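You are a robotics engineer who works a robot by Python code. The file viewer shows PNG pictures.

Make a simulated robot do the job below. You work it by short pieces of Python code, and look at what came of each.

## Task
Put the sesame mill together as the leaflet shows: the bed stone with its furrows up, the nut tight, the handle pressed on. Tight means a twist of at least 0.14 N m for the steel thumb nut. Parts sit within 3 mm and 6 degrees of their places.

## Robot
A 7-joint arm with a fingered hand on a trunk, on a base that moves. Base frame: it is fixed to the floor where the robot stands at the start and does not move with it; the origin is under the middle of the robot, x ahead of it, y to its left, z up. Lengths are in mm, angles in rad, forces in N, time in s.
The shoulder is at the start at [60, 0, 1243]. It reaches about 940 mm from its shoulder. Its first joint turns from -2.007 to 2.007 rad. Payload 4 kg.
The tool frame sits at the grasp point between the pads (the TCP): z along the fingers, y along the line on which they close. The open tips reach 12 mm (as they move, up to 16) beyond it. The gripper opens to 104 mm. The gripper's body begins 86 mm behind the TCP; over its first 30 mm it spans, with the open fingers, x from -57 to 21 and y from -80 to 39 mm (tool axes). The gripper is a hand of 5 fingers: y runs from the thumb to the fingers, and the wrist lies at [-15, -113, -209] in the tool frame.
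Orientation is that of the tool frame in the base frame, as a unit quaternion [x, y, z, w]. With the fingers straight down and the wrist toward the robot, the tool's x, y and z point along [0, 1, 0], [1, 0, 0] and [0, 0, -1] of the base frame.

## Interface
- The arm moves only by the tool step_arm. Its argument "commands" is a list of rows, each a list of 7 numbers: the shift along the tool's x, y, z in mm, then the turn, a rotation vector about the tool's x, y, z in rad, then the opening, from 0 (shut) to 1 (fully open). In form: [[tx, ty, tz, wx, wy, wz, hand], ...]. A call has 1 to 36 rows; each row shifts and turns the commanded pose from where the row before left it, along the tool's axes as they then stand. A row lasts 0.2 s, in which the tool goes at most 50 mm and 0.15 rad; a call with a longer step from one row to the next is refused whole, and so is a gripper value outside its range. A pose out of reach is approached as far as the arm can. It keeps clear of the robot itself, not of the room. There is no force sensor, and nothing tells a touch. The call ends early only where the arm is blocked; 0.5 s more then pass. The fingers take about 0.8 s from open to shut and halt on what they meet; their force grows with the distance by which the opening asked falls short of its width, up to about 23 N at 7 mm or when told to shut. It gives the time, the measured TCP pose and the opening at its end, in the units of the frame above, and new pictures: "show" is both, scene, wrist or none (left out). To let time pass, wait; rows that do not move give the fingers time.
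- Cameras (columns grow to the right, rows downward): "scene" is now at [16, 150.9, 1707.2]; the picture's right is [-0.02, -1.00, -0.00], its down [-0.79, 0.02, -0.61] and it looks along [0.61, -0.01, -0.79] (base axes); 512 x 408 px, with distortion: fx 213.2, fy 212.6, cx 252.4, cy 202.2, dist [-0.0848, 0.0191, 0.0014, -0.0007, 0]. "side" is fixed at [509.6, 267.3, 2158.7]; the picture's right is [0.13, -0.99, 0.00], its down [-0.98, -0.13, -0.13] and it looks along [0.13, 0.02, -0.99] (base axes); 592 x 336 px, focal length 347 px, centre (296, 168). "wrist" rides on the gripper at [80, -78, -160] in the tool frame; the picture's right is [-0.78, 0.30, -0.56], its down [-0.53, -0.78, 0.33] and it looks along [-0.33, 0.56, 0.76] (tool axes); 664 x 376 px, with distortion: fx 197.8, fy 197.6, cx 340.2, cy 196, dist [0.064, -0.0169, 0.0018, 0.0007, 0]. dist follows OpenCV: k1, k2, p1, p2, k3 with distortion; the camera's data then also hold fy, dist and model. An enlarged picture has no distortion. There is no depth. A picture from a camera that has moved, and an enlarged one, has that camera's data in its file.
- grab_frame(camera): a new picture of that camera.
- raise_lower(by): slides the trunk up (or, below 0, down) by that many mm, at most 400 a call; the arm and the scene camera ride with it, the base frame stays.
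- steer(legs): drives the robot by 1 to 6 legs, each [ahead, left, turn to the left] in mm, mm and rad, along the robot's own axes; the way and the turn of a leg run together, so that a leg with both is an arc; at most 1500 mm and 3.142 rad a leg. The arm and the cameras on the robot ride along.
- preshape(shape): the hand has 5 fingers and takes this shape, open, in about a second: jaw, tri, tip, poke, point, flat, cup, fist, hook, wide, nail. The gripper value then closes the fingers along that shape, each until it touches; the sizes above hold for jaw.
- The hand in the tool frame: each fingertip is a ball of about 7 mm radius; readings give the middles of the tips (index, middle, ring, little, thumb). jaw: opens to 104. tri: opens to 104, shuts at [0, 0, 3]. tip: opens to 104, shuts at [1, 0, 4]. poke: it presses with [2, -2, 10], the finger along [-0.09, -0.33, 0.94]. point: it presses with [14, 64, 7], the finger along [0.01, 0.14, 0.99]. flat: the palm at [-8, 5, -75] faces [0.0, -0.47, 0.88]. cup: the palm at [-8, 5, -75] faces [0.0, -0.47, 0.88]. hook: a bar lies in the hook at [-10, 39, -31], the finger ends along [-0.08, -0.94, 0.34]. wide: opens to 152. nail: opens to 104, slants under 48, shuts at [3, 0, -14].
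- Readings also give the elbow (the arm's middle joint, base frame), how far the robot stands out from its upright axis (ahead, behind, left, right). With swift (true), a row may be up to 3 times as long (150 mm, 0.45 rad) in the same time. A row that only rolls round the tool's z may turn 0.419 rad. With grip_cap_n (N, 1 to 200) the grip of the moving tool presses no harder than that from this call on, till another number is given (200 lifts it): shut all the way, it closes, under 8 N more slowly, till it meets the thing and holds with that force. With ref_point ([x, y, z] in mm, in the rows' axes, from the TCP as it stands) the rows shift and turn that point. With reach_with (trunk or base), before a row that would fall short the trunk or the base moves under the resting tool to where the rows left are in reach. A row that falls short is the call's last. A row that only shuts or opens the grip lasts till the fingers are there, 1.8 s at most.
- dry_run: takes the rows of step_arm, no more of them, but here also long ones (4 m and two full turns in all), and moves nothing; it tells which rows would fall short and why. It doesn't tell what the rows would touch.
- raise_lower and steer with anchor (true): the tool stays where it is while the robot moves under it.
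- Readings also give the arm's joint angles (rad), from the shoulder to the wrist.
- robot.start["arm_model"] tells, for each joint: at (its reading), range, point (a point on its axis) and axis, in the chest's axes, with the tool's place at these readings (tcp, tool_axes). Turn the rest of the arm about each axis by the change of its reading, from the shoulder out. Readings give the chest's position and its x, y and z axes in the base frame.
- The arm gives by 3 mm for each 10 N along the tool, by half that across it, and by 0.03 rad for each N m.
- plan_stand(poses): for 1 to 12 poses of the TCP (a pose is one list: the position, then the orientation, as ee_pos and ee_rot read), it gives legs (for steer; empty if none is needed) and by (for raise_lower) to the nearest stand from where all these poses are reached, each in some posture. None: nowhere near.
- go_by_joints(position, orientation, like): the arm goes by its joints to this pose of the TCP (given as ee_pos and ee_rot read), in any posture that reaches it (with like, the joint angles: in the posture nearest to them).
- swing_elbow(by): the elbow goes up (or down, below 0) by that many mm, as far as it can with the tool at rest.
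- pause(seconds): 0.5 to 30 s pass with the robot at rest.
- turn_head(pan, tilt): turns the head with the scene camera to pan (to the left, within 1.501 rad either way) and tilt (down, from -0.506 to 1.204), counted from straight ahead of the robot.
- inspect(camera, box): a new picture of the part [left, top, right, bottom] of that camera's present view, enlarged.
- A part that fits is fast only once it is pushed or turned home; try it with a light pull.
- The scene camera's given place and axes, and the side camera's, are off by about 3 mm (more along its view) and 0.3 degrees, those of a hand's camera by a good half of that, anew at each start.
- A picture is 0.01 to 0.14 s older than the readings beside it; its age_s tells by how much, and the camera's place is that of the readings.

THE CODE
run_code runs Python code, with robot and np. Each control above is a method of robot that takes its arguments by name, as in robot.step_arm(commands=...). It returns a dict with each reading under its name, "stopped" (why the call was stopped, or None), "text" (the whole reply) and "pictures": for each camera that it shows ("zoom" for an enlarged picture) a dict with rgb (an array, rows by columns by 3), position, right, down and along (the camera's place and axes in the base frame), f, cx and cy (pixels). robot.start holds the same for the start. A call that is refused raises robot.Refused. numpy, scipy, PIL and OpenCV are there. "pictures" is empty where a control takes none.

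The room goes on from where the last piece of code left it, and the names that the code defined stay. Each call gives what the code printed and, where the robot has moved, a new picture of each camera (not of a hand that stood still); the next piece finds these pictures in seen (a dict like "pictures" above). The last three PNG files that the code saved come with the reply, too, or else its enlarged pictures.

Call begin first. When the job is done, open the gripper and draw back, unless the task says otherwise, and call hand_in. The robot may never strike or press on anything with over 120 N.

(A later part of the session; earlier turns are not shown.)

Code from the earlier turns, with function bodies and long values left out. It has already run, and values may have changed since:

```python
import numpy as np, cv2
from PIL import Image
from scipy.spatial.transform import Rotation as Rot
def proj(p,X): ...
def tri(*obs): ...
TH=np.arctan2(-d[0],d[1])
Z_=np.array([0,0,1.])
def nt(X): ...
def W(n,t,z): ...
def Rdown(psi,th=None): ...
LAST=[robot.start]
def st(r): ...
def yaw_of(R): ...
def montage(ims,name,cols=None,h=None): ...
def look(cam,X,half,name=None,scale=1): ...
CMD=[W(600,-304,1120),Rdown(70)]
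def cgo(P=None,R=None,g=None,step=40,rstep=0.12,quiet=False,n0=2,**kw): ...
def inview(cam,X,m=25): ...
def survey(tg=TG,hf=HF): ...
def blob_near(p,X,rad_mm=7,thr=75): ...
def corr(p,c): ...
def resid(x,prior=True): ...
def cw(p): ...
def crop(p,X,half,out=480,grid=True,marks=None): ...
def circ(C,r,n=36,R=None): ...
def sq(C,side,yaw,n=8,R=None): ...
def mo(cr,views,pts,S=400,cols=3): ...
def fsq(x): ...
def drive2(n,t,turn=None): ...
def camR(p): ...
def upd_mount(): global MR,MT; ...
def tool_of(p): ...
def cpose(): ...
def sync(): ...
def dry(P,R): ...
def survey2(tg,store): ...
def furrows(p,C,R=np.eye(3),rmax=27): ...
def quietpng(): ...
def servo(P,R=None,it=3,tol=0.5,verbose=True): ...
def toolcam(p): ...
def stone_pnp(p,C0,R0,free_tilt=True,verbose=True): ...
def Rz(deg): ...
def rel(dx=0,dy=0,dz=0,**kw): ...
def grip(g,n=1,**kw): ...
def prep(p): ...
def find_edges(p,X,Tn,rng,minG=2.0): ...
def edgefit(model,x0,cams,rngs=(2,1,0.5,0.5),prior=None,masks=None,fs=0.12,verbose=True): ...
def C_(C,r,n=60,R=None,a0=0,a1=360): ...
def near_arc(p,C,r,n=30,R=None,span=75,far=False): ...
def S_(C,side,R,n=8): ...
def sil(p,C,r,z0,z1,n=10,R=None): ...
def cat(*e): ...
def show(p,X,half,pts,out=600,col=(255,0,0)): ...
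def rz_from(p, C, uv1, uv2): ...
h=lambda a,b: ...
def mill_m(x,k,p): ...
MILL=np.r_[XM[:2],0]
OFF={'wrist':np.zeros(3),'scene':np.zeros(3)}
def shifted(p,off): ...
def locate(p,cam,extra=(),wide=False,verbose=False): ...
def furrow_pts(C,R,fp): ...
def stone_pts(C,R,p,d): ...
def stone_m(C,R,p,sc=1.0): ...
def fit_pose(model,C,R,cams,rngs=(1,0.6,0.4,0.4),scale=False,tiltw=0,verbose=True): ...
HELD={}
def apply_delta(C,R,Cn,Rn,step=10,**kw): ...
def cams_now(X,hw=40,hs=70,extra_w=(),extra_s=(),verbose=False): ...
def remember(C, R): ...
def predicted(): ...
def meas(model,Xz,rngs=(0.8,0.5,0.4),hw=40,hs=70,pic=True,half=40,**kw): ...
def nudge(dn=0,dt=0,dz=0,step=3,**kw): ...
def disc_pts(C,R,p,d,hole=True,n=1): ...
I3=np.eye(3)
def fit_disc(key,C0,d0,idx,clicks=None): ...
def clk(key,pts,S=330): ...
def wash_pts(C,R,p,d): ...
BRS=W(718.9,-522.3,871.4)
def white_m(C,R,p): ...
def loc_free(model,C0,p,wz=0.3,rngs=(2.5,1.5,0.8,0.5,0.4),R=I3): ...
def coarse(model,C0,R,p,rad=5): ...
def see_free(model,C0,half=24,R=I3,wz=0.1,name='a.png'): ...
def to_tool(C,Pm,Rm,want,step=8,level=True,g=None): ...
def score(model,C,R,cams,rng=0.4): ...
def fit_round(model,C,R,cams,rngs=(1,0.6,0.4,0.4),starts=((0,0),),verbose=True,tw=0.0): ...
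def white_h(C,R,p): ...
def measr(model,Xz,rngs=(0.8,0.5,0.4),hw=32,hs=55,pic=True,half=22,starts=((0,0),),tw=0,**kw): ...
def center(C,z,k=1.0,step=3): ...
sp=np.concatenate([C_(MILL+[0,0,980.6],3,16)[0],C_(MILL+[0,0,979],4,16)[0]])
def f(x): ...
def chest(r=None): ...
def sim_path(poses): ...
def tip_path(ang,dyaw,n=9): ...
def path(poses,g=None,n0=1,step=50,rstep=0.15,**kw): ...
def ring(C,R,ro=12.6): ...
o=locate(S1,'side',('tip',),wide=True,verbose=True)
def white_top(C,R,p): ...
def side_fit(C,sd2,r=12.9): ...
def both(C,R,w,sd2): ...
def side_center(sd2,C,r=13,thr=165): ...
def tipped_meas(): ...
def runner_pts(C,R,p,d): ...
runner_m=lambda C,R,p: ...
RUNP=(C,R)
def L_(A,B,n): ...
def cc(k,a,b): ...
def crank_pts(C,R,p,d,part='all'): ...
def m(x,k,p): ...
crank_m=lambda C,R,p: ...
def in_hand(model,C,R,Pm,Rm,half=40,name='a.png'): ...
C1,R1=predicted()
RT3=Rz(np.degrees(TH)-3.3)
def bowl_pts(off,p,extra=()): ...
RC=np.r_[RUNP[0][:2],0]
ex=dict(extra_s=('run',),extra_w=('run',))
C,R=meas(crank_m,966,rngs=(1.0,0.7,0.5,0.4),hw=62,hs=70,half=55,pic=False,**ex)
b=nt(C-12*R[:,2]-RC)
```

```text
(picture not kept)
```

```python
nudge(0.2,-0.15,-4,step=1)
C,R=meas(crank_m,964,rngs=(1.0,0.7,0.5,0.4),hw=62,hs=70,half=45,**ex); b=nt(C-12*R[:,2]-RC); print('bottom',b)
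if b[2]<956.2 and np.hypot(R[0,2],R[1,2])<0.04:
    nudge(-b[0]*.6,-b[1]*.6,948.6-b[2],step=1.5)
    C,R=meas(crank_m,960,rngs=(1.0,0.7,0.5,0.4),hw=62,hs=70,half=45,**ex); b=nt(C-12*R[:,2]-RC); print('bottom',b)
```

```text
t 251.2 tcp [ 628.89 -308.33  966.  ] err [0.85 0.26 0.12] roterr mrad [ 5. -1. -1.] w 25.7 
offs [-0.13  0.52  0.41] [-1.16  1.7  -2.08] tcp [ -0.28   0.91 965.72] ee [  0.5    2.42 966.  ] cmd [ -0.35   2.16 965.88]
  edges 224 inl 173 med 0.095
  rel mill [ -0.5   -1.14 967.14] tilt mrad [ -4. -12.] yaw -5.40 []
  in tool [ 0.63 -1.9  -1.5 ] [-89.  -5.]
bottom [ -0.27  -0.43 955.14]
t 252.9 tcp [ 626.38 -308.65  958.1 ] err [-1.81 -0.33 -1.24] roterr mrad [ 7. -1. -1.] w 25.6 
offs [-0.88 -0.04  0.36] [-1.16  1.74 -2.  ] tcp [ -1.1    1.14 958.98] ee [ -2.     2.09 958.1 ] cmd [ -0.19   2.42 959.34]
  edges 224 inl 182 med 0.088
  rel mill [ -0.83  -0.63 960.29] tilt mrad [-6. -5.] yaw -4.30 []
  in tool [ 0.1  -1.77 -1.33] [-88.   4.]
bottom [ -0.59  -0.01 948.29]
at 253 s; pictures: scene, wrist, side, a.png
```

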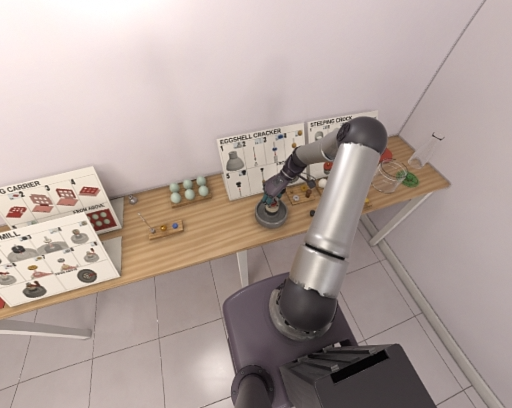

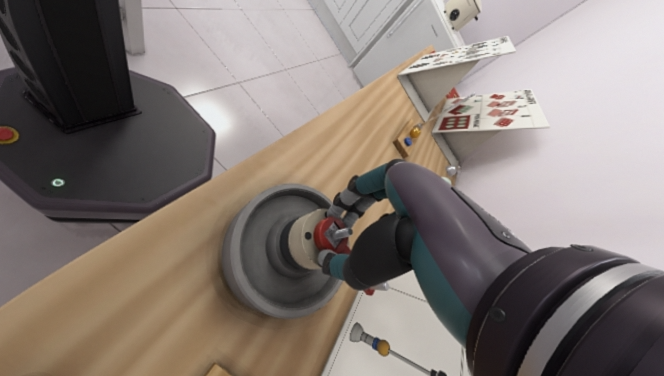

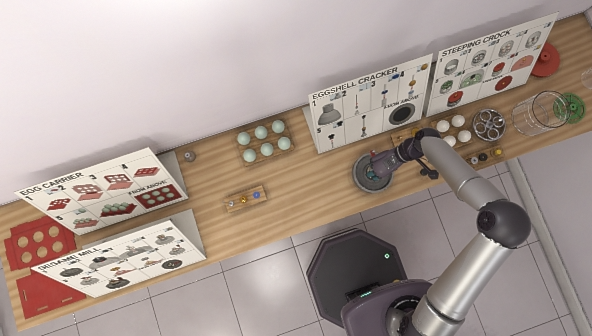

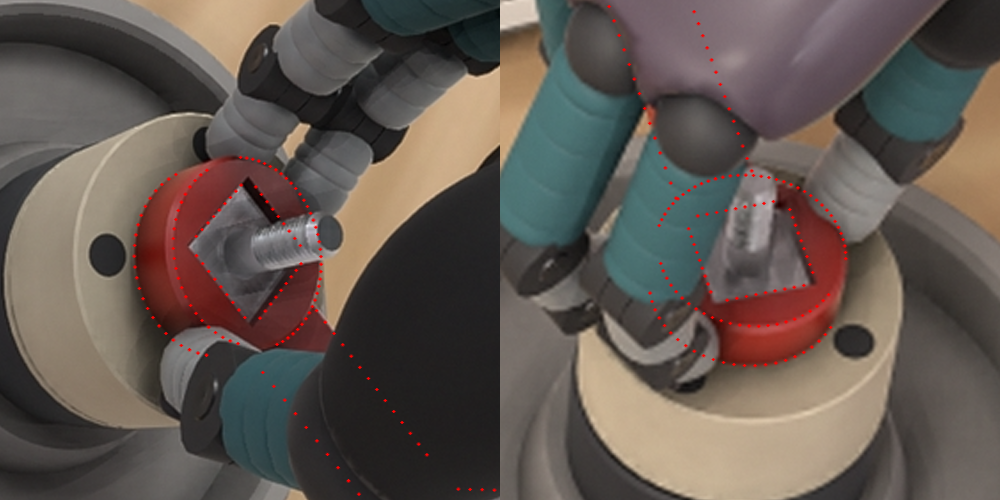

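```python
grip(0.3,2); grip(0.42,2); grip(0.5,1)
nudge(0,0,45,step=12)
cgo(MILL+W(20,-20,1050),Rdown(100),g=0.8,step=25)
w,s_=cams_now(MILL+W(25,0,960),62,80,extra_s=((964,976),'tip','run'),extra_w=((964,976),'tip','run'))
C,R=fit_pose(crank_m,C,R,[w,s_],(1.5,1,0.6,0.4,0.4)); CRK=(C,R)
fit_pose(runner_m,*RUNP,[w,s_],(1,0.6,0.4,0.4))
montage([show(p,C+W(25,0,0),58,crank_m(C,R,p)[0][::2],550) for p in(w,s_)],'a.png')
```

```text
grip 0.3 w 31.1 tips [9.7, 21.6, 3.9] [-8.3, 20.4, 3.7] [-1.5, -27.6, 2.1]
grip 0.42 w 43.0 tips [9.1, 28.5, 3.5] [-9.0, 29.0, 4.0] [0.0, -30.8, 4.2]
grip 0.5 w 50.0 tips [8.7, 32.5, 3.8] [-9.4, 33.4, 4.1] [0.8, -34.4, 3.0]
t 257.1 tcp [ 627.85 -307.48 1004.  ] err [-0.34  0.84 -0.34] roterr mrad [ 5. -3. -1.] w 50.1 
t 258.2 tcp [ 646.98 -332.21 1050.9 ] err [-1.4  -1.47  0.9 ] roterr mrad [ 2. -2. -1.] w 84.6 
offs [-0.99 -0.32  0.36] [-1.27  1.76 -1.85] tcp [  18.55  -21.   1049.91] ee [  18.6   -21.47 1050.9 ] cmd [  20.  -20. 1050.]
  edges 308 inl 258 med 0.095
  rel mill [ -0.1   -1.06 959.86] tilt mrad [ 1. -2.] yaw -3.27 []
  edges 350 inl 282 med 0.091
  rel mill [ -0.02  -0.57 947.83] tilt mrad [12. -4.] yaw 86.59 []
at 258 s; pictures: scene, wrist, side, a.png
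```

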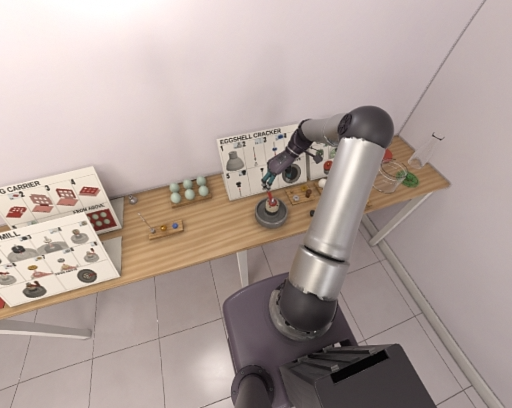

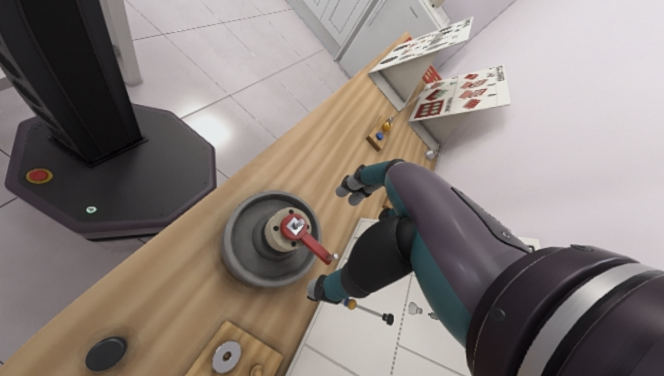

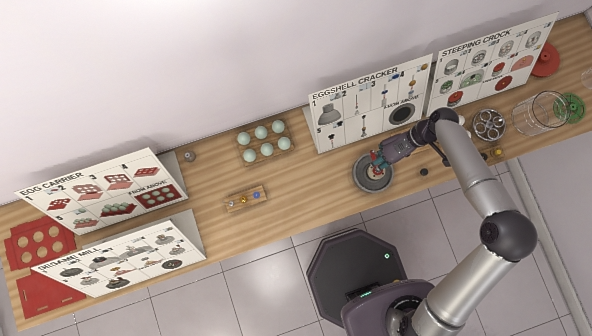

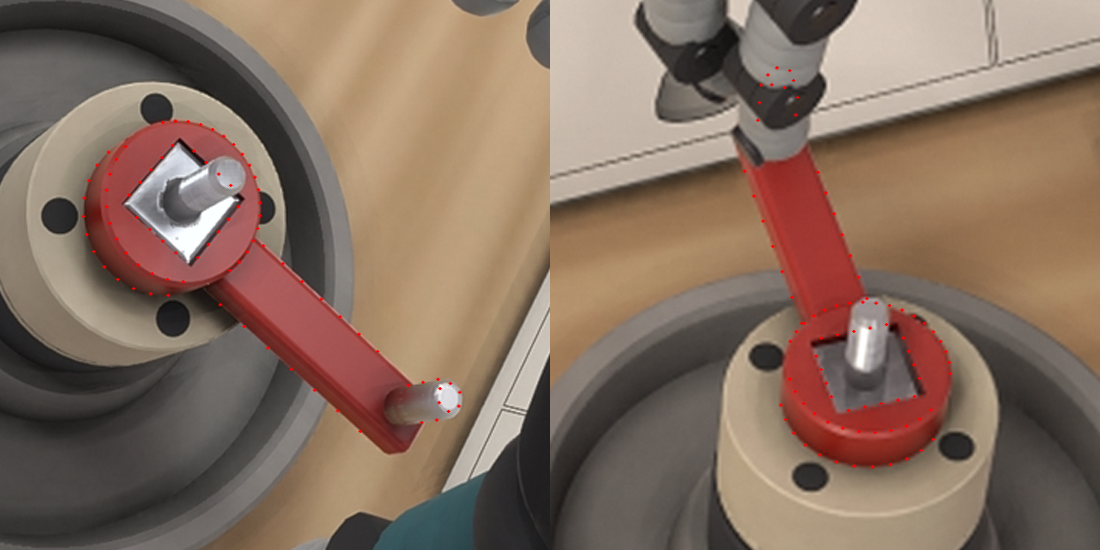

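```python
cgo(W(660,-450,1040),Rdown(90),step=25)
drive2(165,-330); sync()
cgo(W(690,-530,1000),Rdown(70),step=25)
st(robot.turn_head(pan=-0.45,tilt=0.95))
E1=cw(look('wrist',W(700,-580,890),90)); 
cgo(W(660,-620,1000),Rdown(70),step=25)
E2=cw(look('wrist',W(700,-580,890),90)); 
E3=shifted(look('side',W(700,-580,890),90),o)
montage([Image.fromarray(p['rgb']).resize((p['rgb'].shape[1]*1,p['rgb'].shape[0]*1)) for p in(E1,E2,E3)],'a.png',2)
```

```text
t 260.3 tcp [ 660.48 -452.54 1039.2 ] err [ 0.48 -2.54 -0.8 ] roterr mrad [-1.  4. -1.] w 84.6 
robot at [ 167.29 -331.7     0.  ] -0.003838847236224019 None
tcp [ 697.45 -588.36 1038.1 ] err [-3.24 -2.9  -1.9 ]
t 263.4 tcp [ 691.71 -529.31  998.8 ] err [ 1.71  0.69 -1.2 ] roterr mrad [4. 0. 2.] w 84.6 
t 265.7 tcp [ 660.22 -621.28  996.8 ] err [ 0.22 -1.28 -3.2 ] roterr mrad [ 6. -1.  2.] w 84.6
at 266 s; pictures: scene, wrist, side, a.png
```

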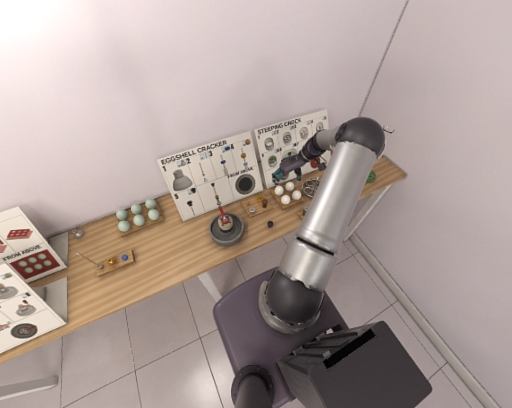

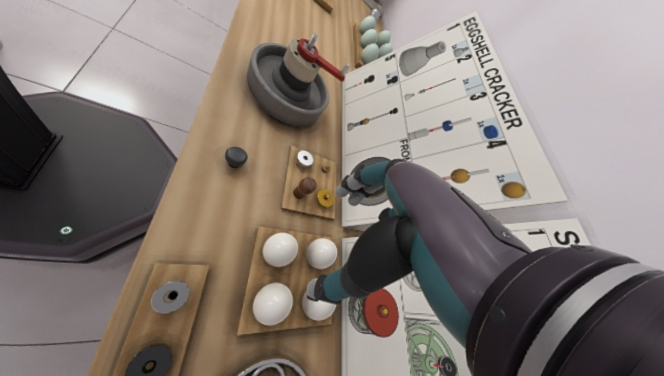

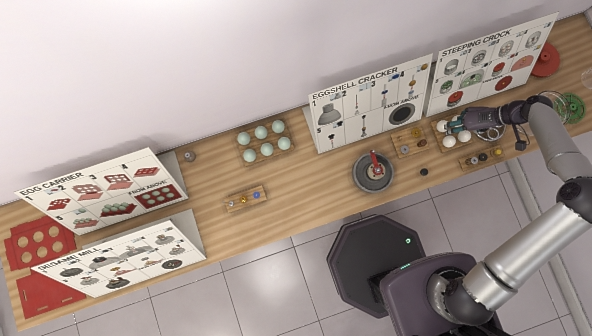

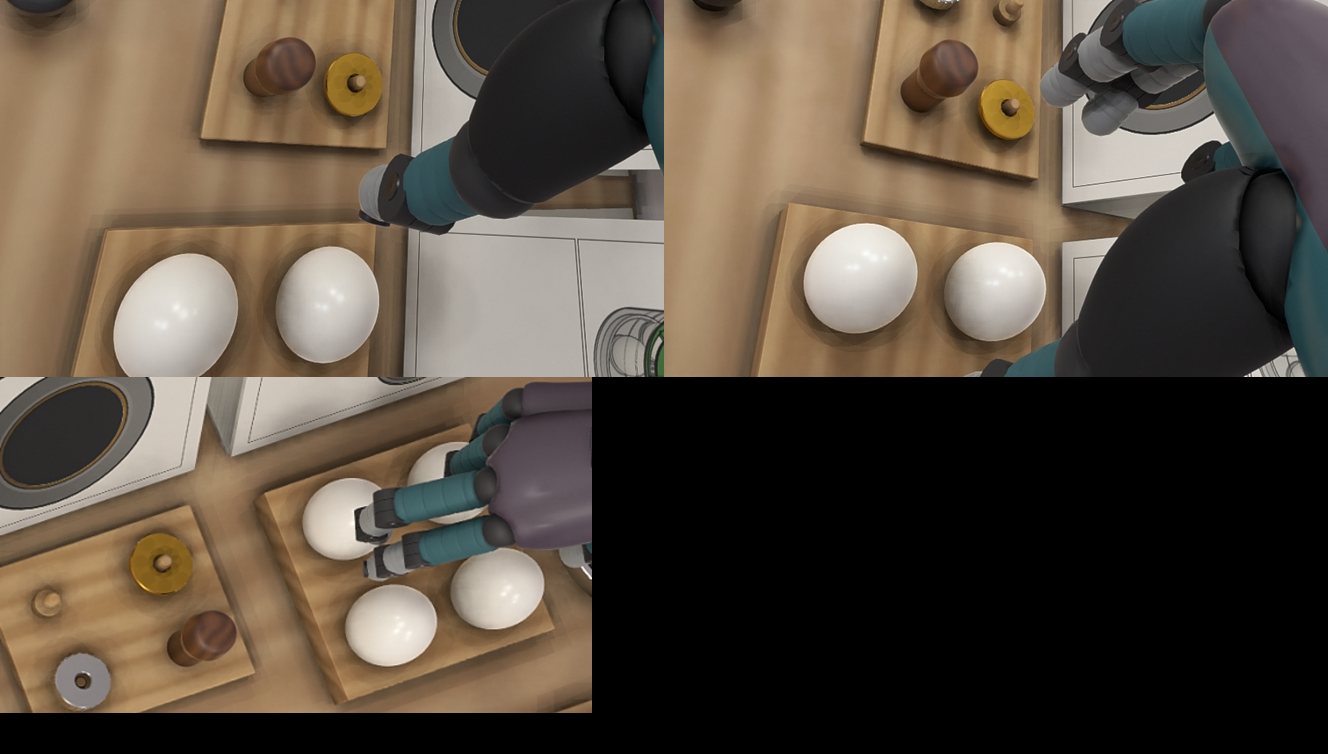

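```python
for nm,ob in dict(egg1=[(E1,328,304),(E2,995-664,291),(E3,346,519-377)],egg2=[(E1,176,320),(E2,860-664,278),(E3,391,625-377)],htop=[(E1,293,62),(E2,955-664,63),(E3,217,633-377)],eggboard=[(E1,105,229),(E2,786-664,203)],pegb=[(E1,201,138),(E2,862-664,143)],leaf=[(E2,1063-664,203),(E3,193,469-377)],brass=[(E1,354,85),(E2,1008-664,109),(E3,162,563-377)]).items():
    X,e=tri(*ob); print(nm,nt(X),e)
cgo(W(700,-530,1000),Rdown(85),step=25,g=0.48)
cgo(BRS+[0,0,50],step=20)
def brass_m(C,R,p):
    z=R[:,2]
    return cat(near_arc(p,C-z*0.3,16.75,44,R,85,far=True),near_arc(p,C-z*3.4,17,40,R,80),near_arc(p,C,5.15,16,R,110),near_arc(p,C,16.4,24,R,55))
C,Pm,Rm=see_free(brass_m,BRS,half=26,wz=0.05)
```

```text
egg1 [ 708.04 -623.03  883.4 ] [0.78, 0.23, 0.96]
egg2 [ 645.49 -623.73  882.43] [0.6, 0.21, 0.4]
htop [ 670.8  -524.25  903.15] [1.54, 0.99, 0.68]
eggboard [ 615.42 -592.75  862.69] [0.42, 0.42]
pegb [ 647.67 -554.73  851.77] [0.77, 0.77]
leaf [ 764.18 -566.26  855.99] [0.0, 0.0]
brass [ 718.4  -524.54  869.64] [0.16, 0.41, 0.25]
t 267.1 tcp [ 700.16 -529.58  996.6 ] err [ 0.16  0.42 -3.4 ] roterr mrad [-4.  1.  0.] w 50.2 
t 268.6 tcp [ 718.28 -521.13  919.4 ] err [-0.62  1.17 -2.  ] roterr mrad [-2.  1. -1.] w 50.2 
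  edges 122 inl 121 med 0.025
seen at [ 719.22 -521.42  871.6 ] tcp [ 718.7  -520.74  919.29] ee [ 718.28 -521.13  919.4 ] in tool [-0.65 -0.46 47.69]
at 269 s; pictures: scene, wrist, side, a.png
```

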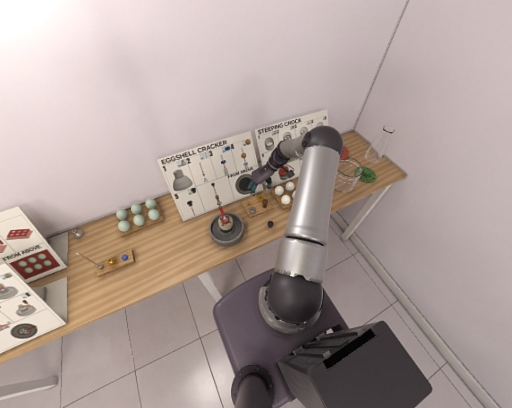

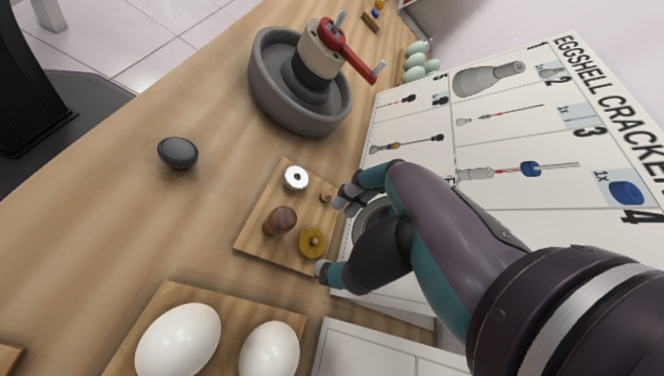

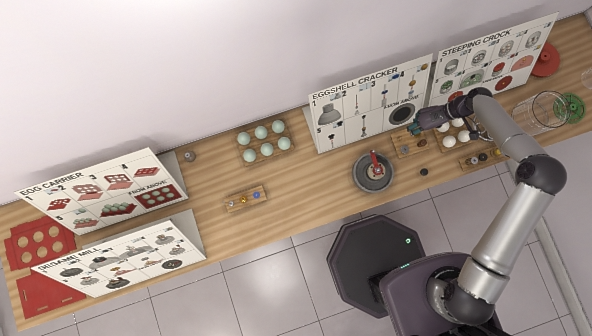

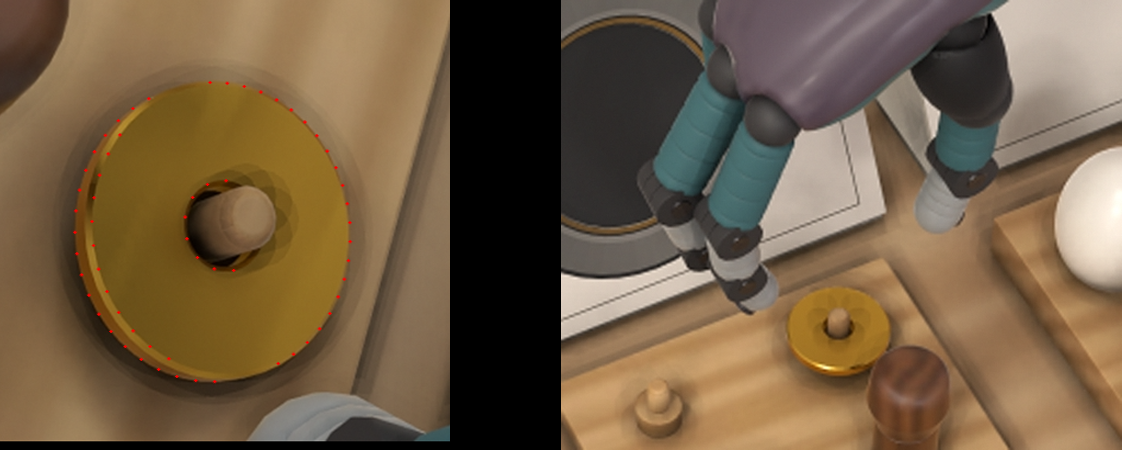

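```python
def to_tool(C,Pm,Rm,want,step=8,level=True,g=None,lean=0.0):
    Rn=Rdown(yaw_of(Rm))@Rot.from_rotvec([lean,0,0]).as_matrix() if level else Rm
    dR=Rn@Rm.T
    return cgo(CMD[0]+(C-Rn@np.array(want,float))-Pm,dR@CMD[1],step=step,n0=3,g=g)
# lean about tool x so that the thumb (higher by 1 mm) and the fingers stand level
print((Rdown(85)@Rot.from_rotvec([-0.02,0,0]).as_matrix()@np.array([[0,20,3.9],[0,-24,2.9]]).T)[2])
to_tool(C,Pm,Rm,(0,-1.7,10),step=12,g=0.45,lean=-0.02)
C,Pm,Rm=see_free(brass_m,C,half=26,wz=0.05)
for k in range(3):
    to_tool(C,Pm,Rm,(0,-1.7,0.9),step=3,level=False)
    C,Pm,Rm=see_free(brass_m,C,half=26,wz=0.05)
    e=Rm.T@(C-Pm)-[0,-1.7,0.9]
    if abs(e[2])<0.3 and np.hypot(*e[:2])<0.7: break
print(LAST[0]['fingertips'])
```

```text
[-3.5  -3.38]
t 270.1 tcp [ 718.78 -522.61  881.5 ] err [-0.76 -1.13 -2.24] roterr mrad [-4. -2.  0.] w 45.3 
  edges 124 inl 121 med 0.026
seen at [ 718.73 -522.52  870.46] tcp [ 718.93 -521.79  880.7 ] ee [ 718.78 -522.61  881.5 ] in tool [ 0.15 -0.97 10.22]
t 271.6 tcp [ 718.81 -520.73  870.8 ] err [-0.67 -0.19 -3.64] roterr mrad [-4. -2.  0.] w 45.3 
  edges 123 inl 121 med 0.023
seen at [ 718.78 -523.08  872.12] tcp [ 719.34 -520.89  872.87] ee [ 718.81 -520.73  870.8 ] in tool [ 0.37 -2.25  0.71]
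[[7.8, 29.5, 4.2], [-9.1, 29.7, 4.9], [-25.2, -6.7, -54.6], [-36.2, -7.8, -61.7], [0.2, -30.8, 2.5]]
at 272 s; pictures: scene, wrist, side, a.png
```

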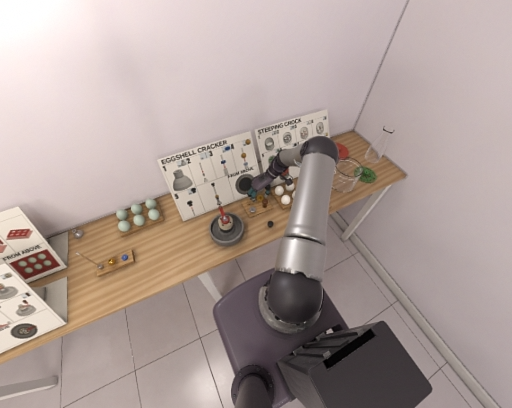

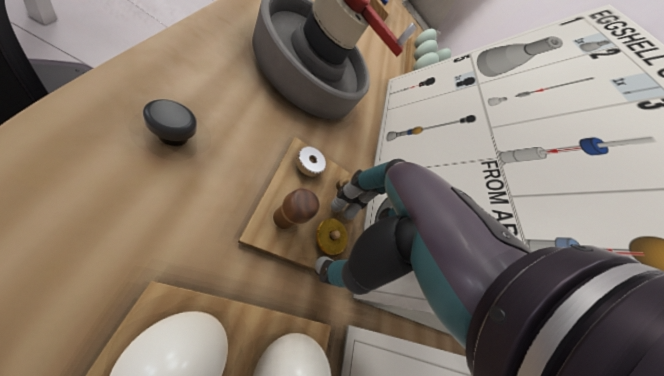

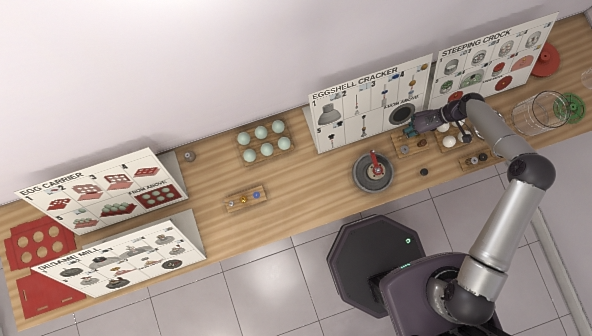

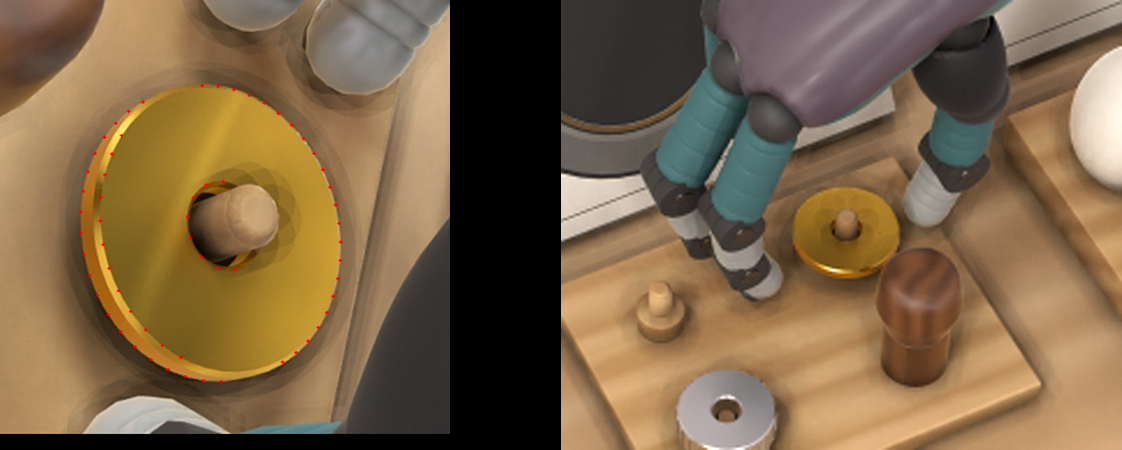

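```python
grip(0.0,2,grip_cap_n=4)
def brass_h(C,R,p):
    z=R[:,2]
    return cat(near_arc(p,C-z*0.3,16.75,44,R,85,far=True),near_arc(p,C-z*3.4,17,40,R,80),near_arc(p,C,5.15,16,R,100),near_arc(p,C,16.4,24,R,55))
def tool_fit(model,Ct,Rt,half=26,rngs=(0.8,0.5,0.4)):
    Pm,Rm=cpose(); w0=look('wrist',Pm+Rm@[0,-2,1],half); p=toolcam(w0)
    def m(x,k,p): return model(x[:3],Rot.from_rotvec([x[3]/20,x[4]/20,0]).as_matrix()@Rt,p)
    x=edgefit(m,np.r_[Ct,0,0],[p],rngs,verbose=False); R=Rot.from_rotvec([x[3]/20,x[4]/20,0]).as_matrix()@Rt
    print('t',LAST[0]['t'],'in tool',x[:3],(R[:2,2]*1000).round(0),'uv',proj(p,x[:3])/p['f']*195-np.array([p['cx'],p['cy']])/p['f']*195,'w',LAST[0]['width'],[LAST[0]['fingertips'][i] for i in(0,1,4)])
    return x[:3],R,crop(p,np.array([0,-2,1.]),half-2,400,marks=[(model(x[:3],R,p)[0][::3],(255,0,0))])[0]
Ct,Rt,i0=tool_fit(brass_h,Rm.T@(C-Pm),Rm.T@I3,rngs=(1.5,1,0.6,0.4))
nudge(0,0,3.2,step=1.5)
Ct,Rt,i1=tool_fit(brass_h,Ct,Rt)
st(robot.pause(seconds=3)); Ct,Rt,i2=tool_fit(brass_h,Ct,Rt)
st(robot.pause(seconds=3)); Ct,Rt,i3=tool_fit(brass_h,Ct,Rt)
montage([i0,i1,i2,i3],'a.png',4)
```

```text
grip 0.0 w 25.6 tips [8.7, 17.9, 4.2] [-9.2, 18.7, 4.0] [0.6, -25.0, 3.2]
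t 273.3 in tool [ 0.74 -2.78  0.38] [-5. 34.] uv [-6.72 39.12] w 25.6 [[8.7, 17.9, 4.2], [-9.2, 18.7, 4.0], [0.6, -25.0, 3.2]]
t 274.6 tcp [ 721.32 -519.96  873.5 ] err [ 1.83  0.58 -4.14] roterr mrad [-4. -2.  0.] w 25.7 
t 274.6 in tool [ 0.81 -2.73  0.64] [-6. 39.] uv [-6.89 39.08] w 25.7 [[8.7, 17.9, 4.2], [-9.2, 18.7, 4.0], [0.6, -25.0, 3.2]]
t 277.6 in tool [ 0.78 -2.72  0.67] [-2. 37.] uv [-6.88 39.1 ] w 25.7 [[8.7, 17.9, 4.2], [-9.2, 18.7, 4.0], [0.6, -25.0, 3.2]]
t 280.6 in tool [ 0.71 -2.69  0.74] [-1. 37.] uv [-6.86 39.12] w 25.7 [[8.7, 17.9, 4.2], [-9.2, 18.7, 4.0], [0.6, -25.0, 3.2]]
at 281 s; pictures: scene, wrist, side, a.png
```

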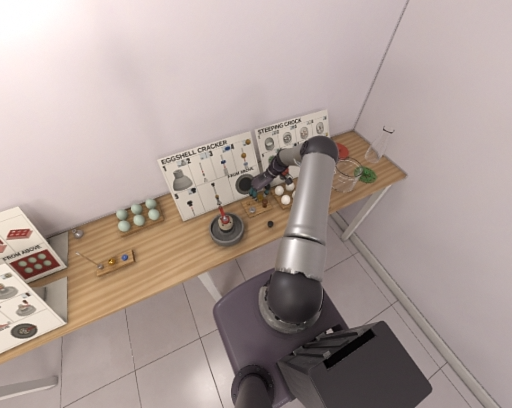

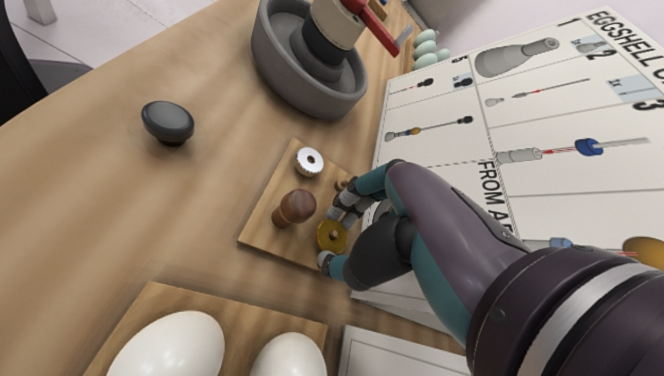

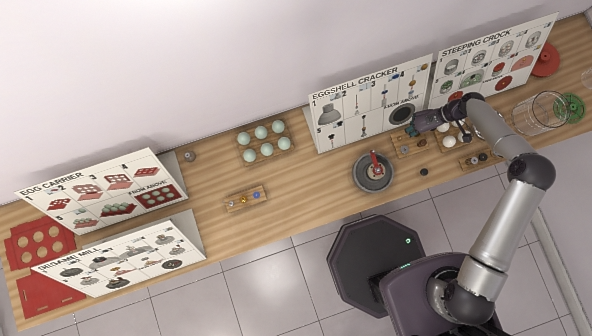

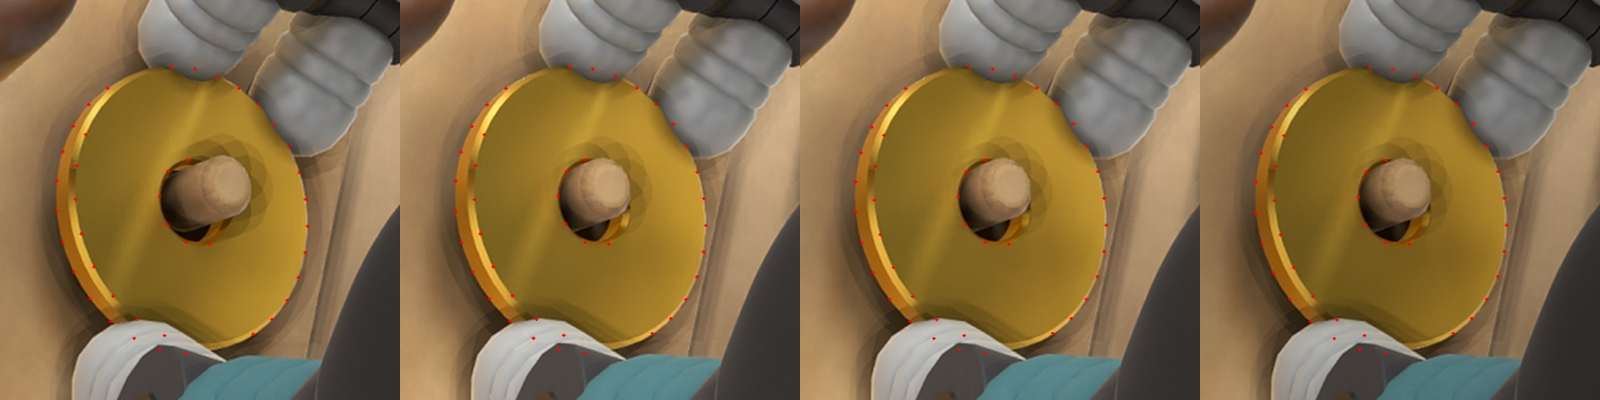

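```python
rel(0,0.6,-8,step=3,n0=0)
Ct,Rt,i0=tool_fit(brass_h,Ct,Rt)
path([(CMD[0]+[0,0,40],CMD[1]),(CMD[0]+W(-15,0,125),CMD[1])],step=40,n0=1)
Pm,Rm=cpose(); HELD['P'],HELD['R']=Pm,Rm; HELD['Ct'],HELD['Rt']=Ct,Rt; C,R=predicted()
dR=Rz(20)@Rot.from_rotvec(np.cross(R[:,2],Z_)).as_matrix()
Pn=CMD[0]+(MILL+[0,0,1006]+dR@(Pm-C)-Pm)
path([(Pn,dR@CMD[1]),(Pn-[0,0,11],dR@CMD[1])],step=40,n0=2)
OFF['wrist']=np.zeros(3)
b=look('scene',MILL+[0,0,915],100); locate(b,'scene',('run',),wide=True,verbose=True)
ex=dict(extra_s=('run',(964,974)),extra_w=('run',))
def brass_s(C,R,p):
    z=R[:,2]
    return cat(near_arc(p,C-z*0.3,16.75,44,R,85,far=True),near_arc(p,C-z*3.4,17,40,R,80),near_arc(p,C,5.15,16,R,100),near_arc(p,C,16.4,24,R,55),near_arc(p,C-z*3.5,4.6,10,R,45,far=True))
C,R=measr(brass_s,992,rngs=(1.2,0.8,0.5,0.4),half=26,verbose=True,**ex); print(LAST[0]['width'])
```

```text
t 281.6 tcp [ 720.52 -521.57  882.9 ] err [ 1.01 -1.44 -2.75] roterr mrad [-4. -2.  0.] w 25.7 
t 281.6 in tool [ 0.08 -2.11  2.07] [-9. 20.] uv [-6.89 39.14] w 25.7 [[8.7, 17.9, 4.2], [-9.2, 18.7, 4.0], [0.6, -25.0, 3.2]]
t 283.0 tcp [ 704.73 -520.8  1009.8 ] err [ 0.22 -0.67 -0.85] w 25.7 [8.7, 17.9, 4.2] [-9.2, 18.7, 4.0] [0.6, -25.0, 3.2] 
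t 285.4 tcp [ 631.12 -307.2   997.  ] err [ 2.34  1.7  -2.38] w 25.5 [8.7, 17.9, 4.2] [-9.2, 18.7, 4.0] [0.6, -25.0, 3.2] 
  edges 330 inl 312 med 0.068
  edges 348 inl 319 med 0.053
  edges 346 inl 322 med 0.070
offs [ 0.21  1.03 -0.49] [-0.81  1.62 -2.06] tcp [  0.7    3.89 996.38] ee [  2.73   3.55 997.  ] cmd [  0.39   1.85 999.38]
  score 138 rel mill [  1.02   1.49 995.13] tilt mrad [4. 1.]
  in tool [ 0.33 -2.42  1.19] [-13.  23.]
25.5
at 285 s; pictures: scene, wrist, side, a.png
```

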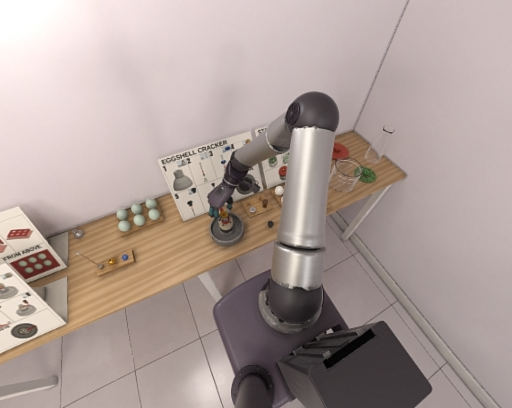

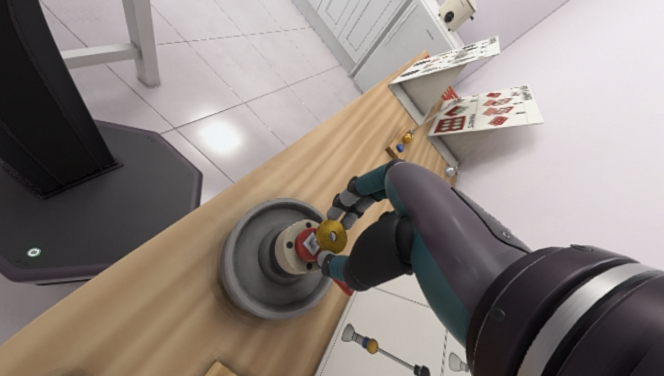

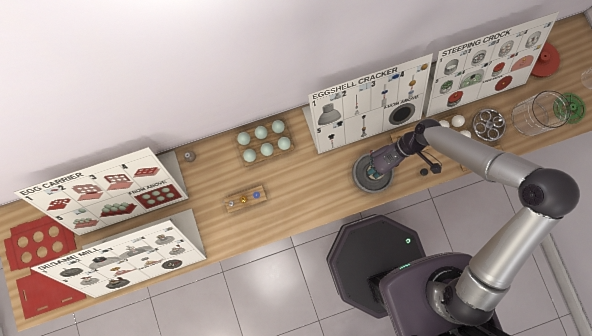

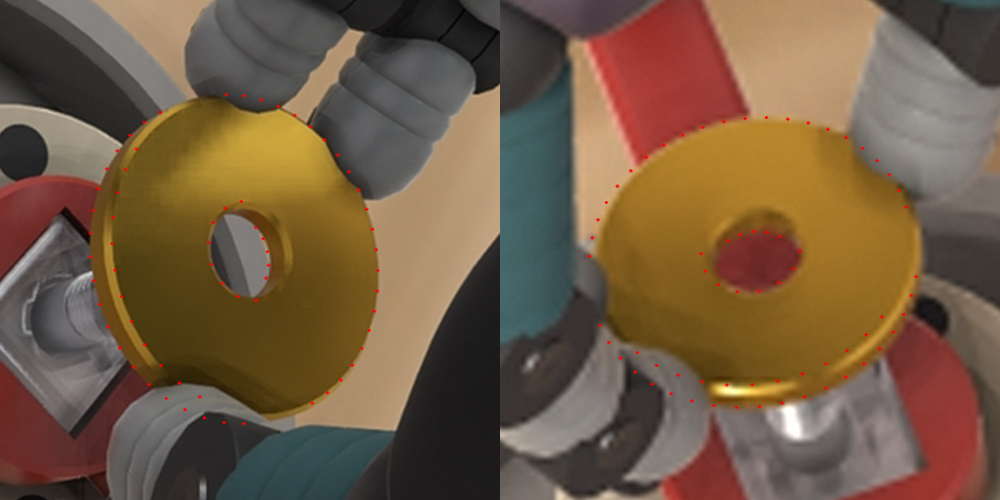

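```python
nudge(-1.0,-1.15,986-C[2],step=3)
C,R=measr(brass_s,984,rngs=(1.0,0.7,0.5,0.4),half=26,**ex)
w,s_=HELD['cams']; montage([show(p,C,26,[(brass_s(C,R,p)[0][::3],(255,0,0)),(sp,(0,255,0))],500) for p in(w,s_)],'b.png')
b=nt(C-MILL)
if np.hypot(b[0],b[1]-0.35)<1.0:
    nudge(-b[0],0.35-b[1],-7,step=1.5)
    C,R=measr(brass_s,978,rngs=(1.0,0.7,0.5,0.4),half=26,**dict(extra_s=('run',),extra_w=('run',)))
```

```text
t 286.9 tcp [ 627.6  -309.81  987.7 ] err [-0.18  0.24 -2.55] roterr mrad [ 1. -0.  3.] w 25.5 
offs [0.41 0.62 0.49] [-0.75  1.56 -2.05] tcp [ -0.67   0.39 987.61] ee [ -0.79   0.94 987.7 ] cmd [ -0.61   0.7  990.25]
  score 139 rel mill [ -0.32  -1.95 986.23] tilt mrad [ 8. -2.]
  in tool [ 0.28 -2.39  1.32] [-15.  18.]
at 287 s; pictures: scene, wrist, side, a.png, b.png
```

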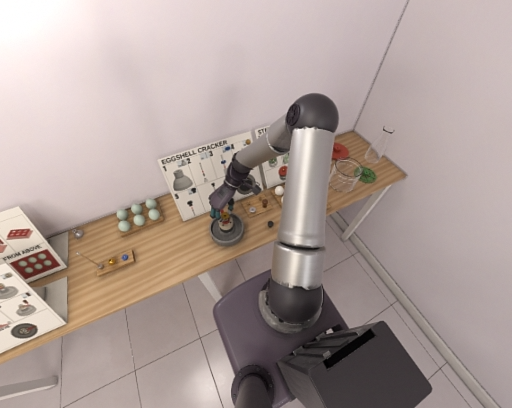

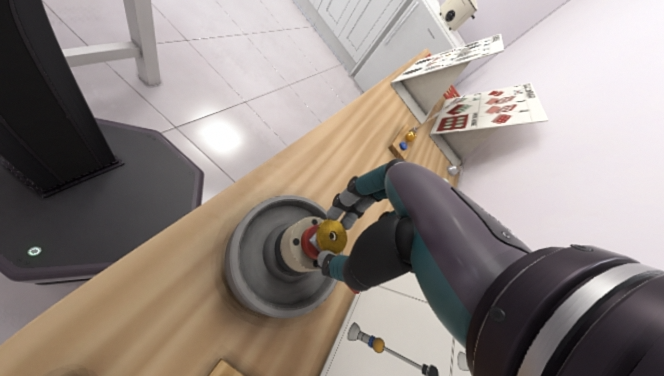

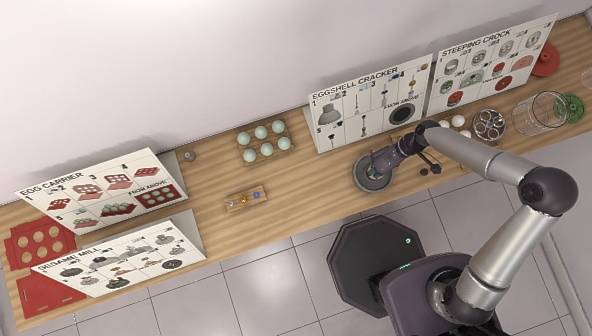

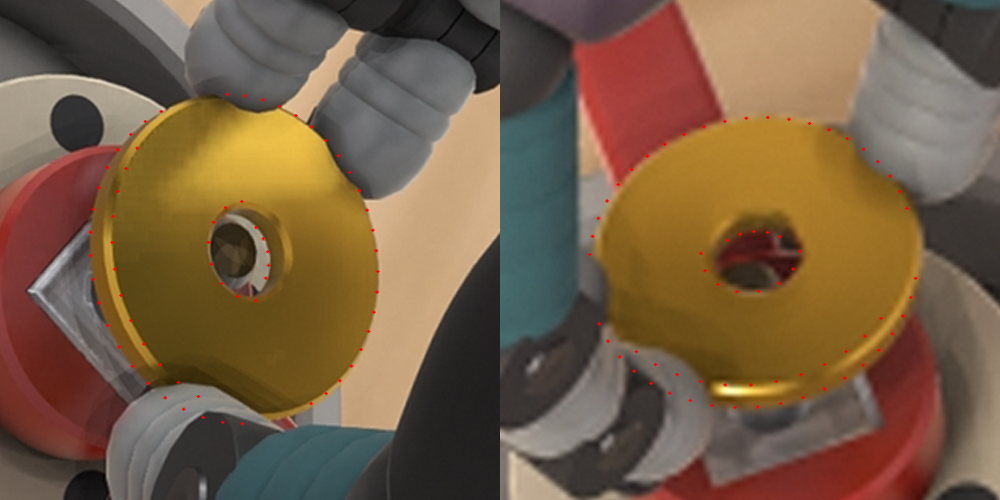

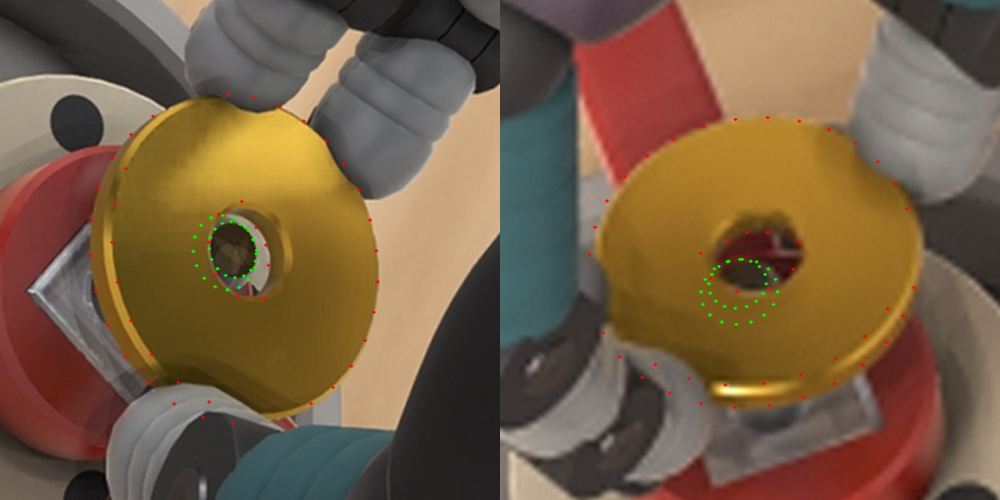

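```python
for k in range(3):
    b=nt(C-MILL)
    if k>0 and np.hypot(b[0],b[1]-0.3)<0.8: break
    nudge(-b[0],0.3-b[1],985.6-b[2],step=3)
    C,R=measr(brass_s,984,rngs=(1.0,0.7,0.5,0.4),half=26,**ex)
b=nt(C-MILL)
if np.hypot(b[0],b[1]-0.3)<0.8:
    nudge(-b[0]*.7,(0.3-b[1])*.7,-6.5,step=1.5)
    C,R=measr(brass_s,978,rngs=(1.0,0.7,0.5,0.4),half=26,**dict(extra_s=('run',),extra_w=('run',)))
```

```text
t 287.8 tcp [ 628.47 -306.45  987.  ] err [ 0.39  1.35 -2.62] roterr mrad [ 1. -0.  3.] w 25.5 
offs [-0.62  0.85  0.01] [-0.77  1.57 -2.01] tcp [  0.27   2.83 986.92] ee [  0.09   4.29 987.  ] cmd [ -0.3    2.95 989.62]
  score 146 rel mill [  0.59   0.39 985.74] tilt mrad [2. 2.]
  in tool [ 0.34 -2.47  1.12] [-12.  23.]
t 289.5 tcp [ 627.41 -308.16  981.8 ] err [-0.27 -0.29 -1.32] roterr mrad [ 1. -0.  3.] w 25.5 
offs [-0.87  0.1  -0.61] [-0.78  1.56 -1.99] tcp [ -0.27   2.45 981.18] ee [ -0.97   2.59 981.8 ] cmd [ -0.71   2.88 983.12]
  score 130 rel mill [  0.06   0.09 979.8 ] tilt mrad [1. 6.]
  in tool [ 0.32 -2.39  1.33] [-10.  28.]
at 290 s; pictures: scene, wrist, side, a.png
```

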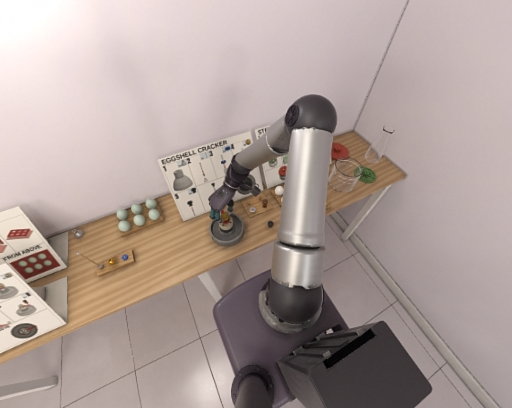

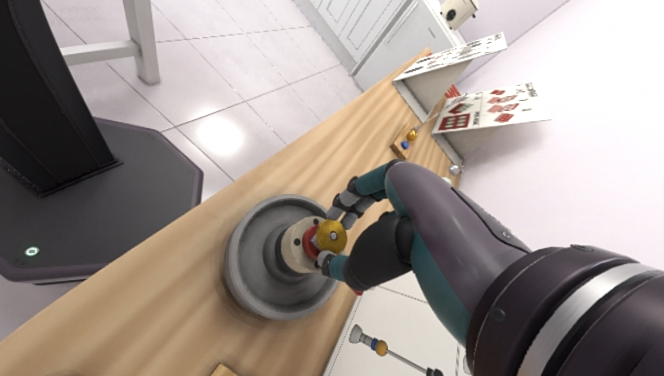

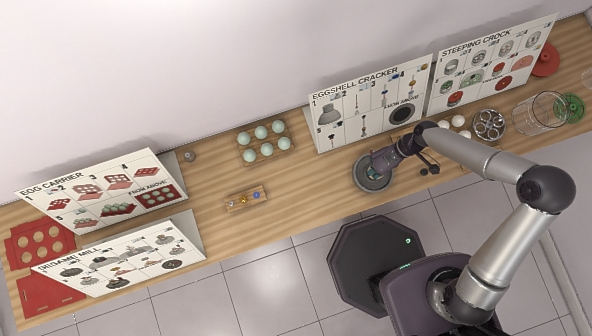

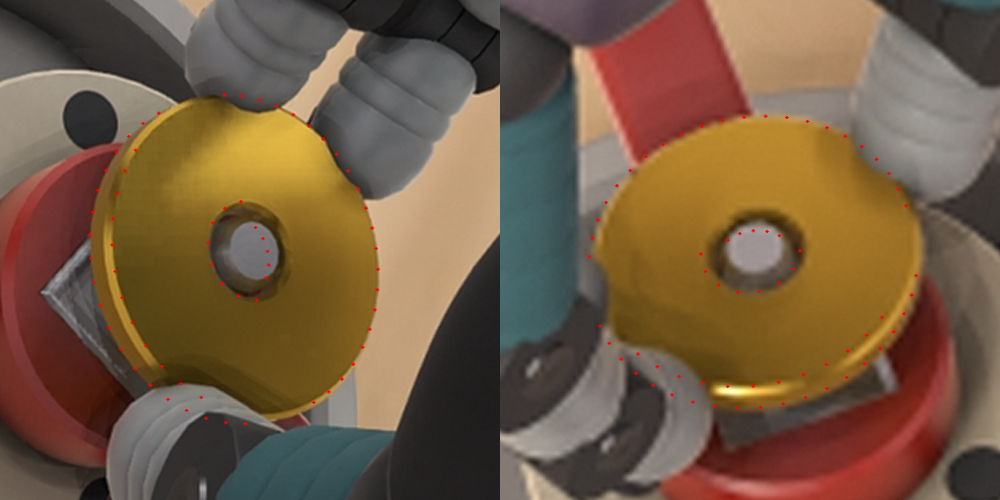

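```python
nudge(0,0.2,967.3-C[2],step=2.5)
grip(0.33,2); grip(0.45,2)
nudge(0,0,35,step=12)
cgo(MILL+W(5,-15,1040),Rdown(100),g=0.6,step=25)
w,s_=cams_now(MILL+W(0,0,965),36,60,extra_s=((967,976),'tip','run'),extra_w=((967,976),'tip','run'))
C,R=fit_round(brass_s,MILL+[0,0,963.9],I3,[w,s_],(1.5,1,0.6,0.4,0.4))
montage([show(p,C,34,brass_s(C,R,p)[0][::3],500) for p in(w,s_)],'a.png')
```

```text
t 291.4 tcp [ 629.65 -309.04  969.3 ] err [ 1.97 -1.38 -1.31] roterr mrad [ 1. -0.  3.] w 25.5 
grip 0.33 w 32.3 tips [8.7, 23.9, 3.8] [-9.4, 25.5, 3.9] [-0.2, -25.9, 3.4]
grip 0.45 w 42.3 tips [8.6, 29.4, 3.9] [-9.8, 31.5, 3.7] [0.3, -31.4, 3.2]
t 299.7 tcp [ 628.88 -308.11 1002.6 ] err [ 1.21 -0.44 -3.01] roterr mrad [ 1. -0.  3.] w 42.3 
t 300.8 tcp [ 633.21 -324.86 1038.  ] err [-0.17  0.89 -2.  ] roterr mrad [ 0.  2. -1.] w 63.7 
offs [-1.13 -0.54 -0.69] [-0.86  1.52 -1.9 ] tcp [   4.61  -15.51 1037.64] ee [   4.83  -14.11 1038.  ] cmd [   5.  -15. 1040.]
  score 186 rel mill [  0.36  -0.03 963.45] tilt mrad [17. 11.]
at 301 s; pictures: scene, wrist, side, a.png
```

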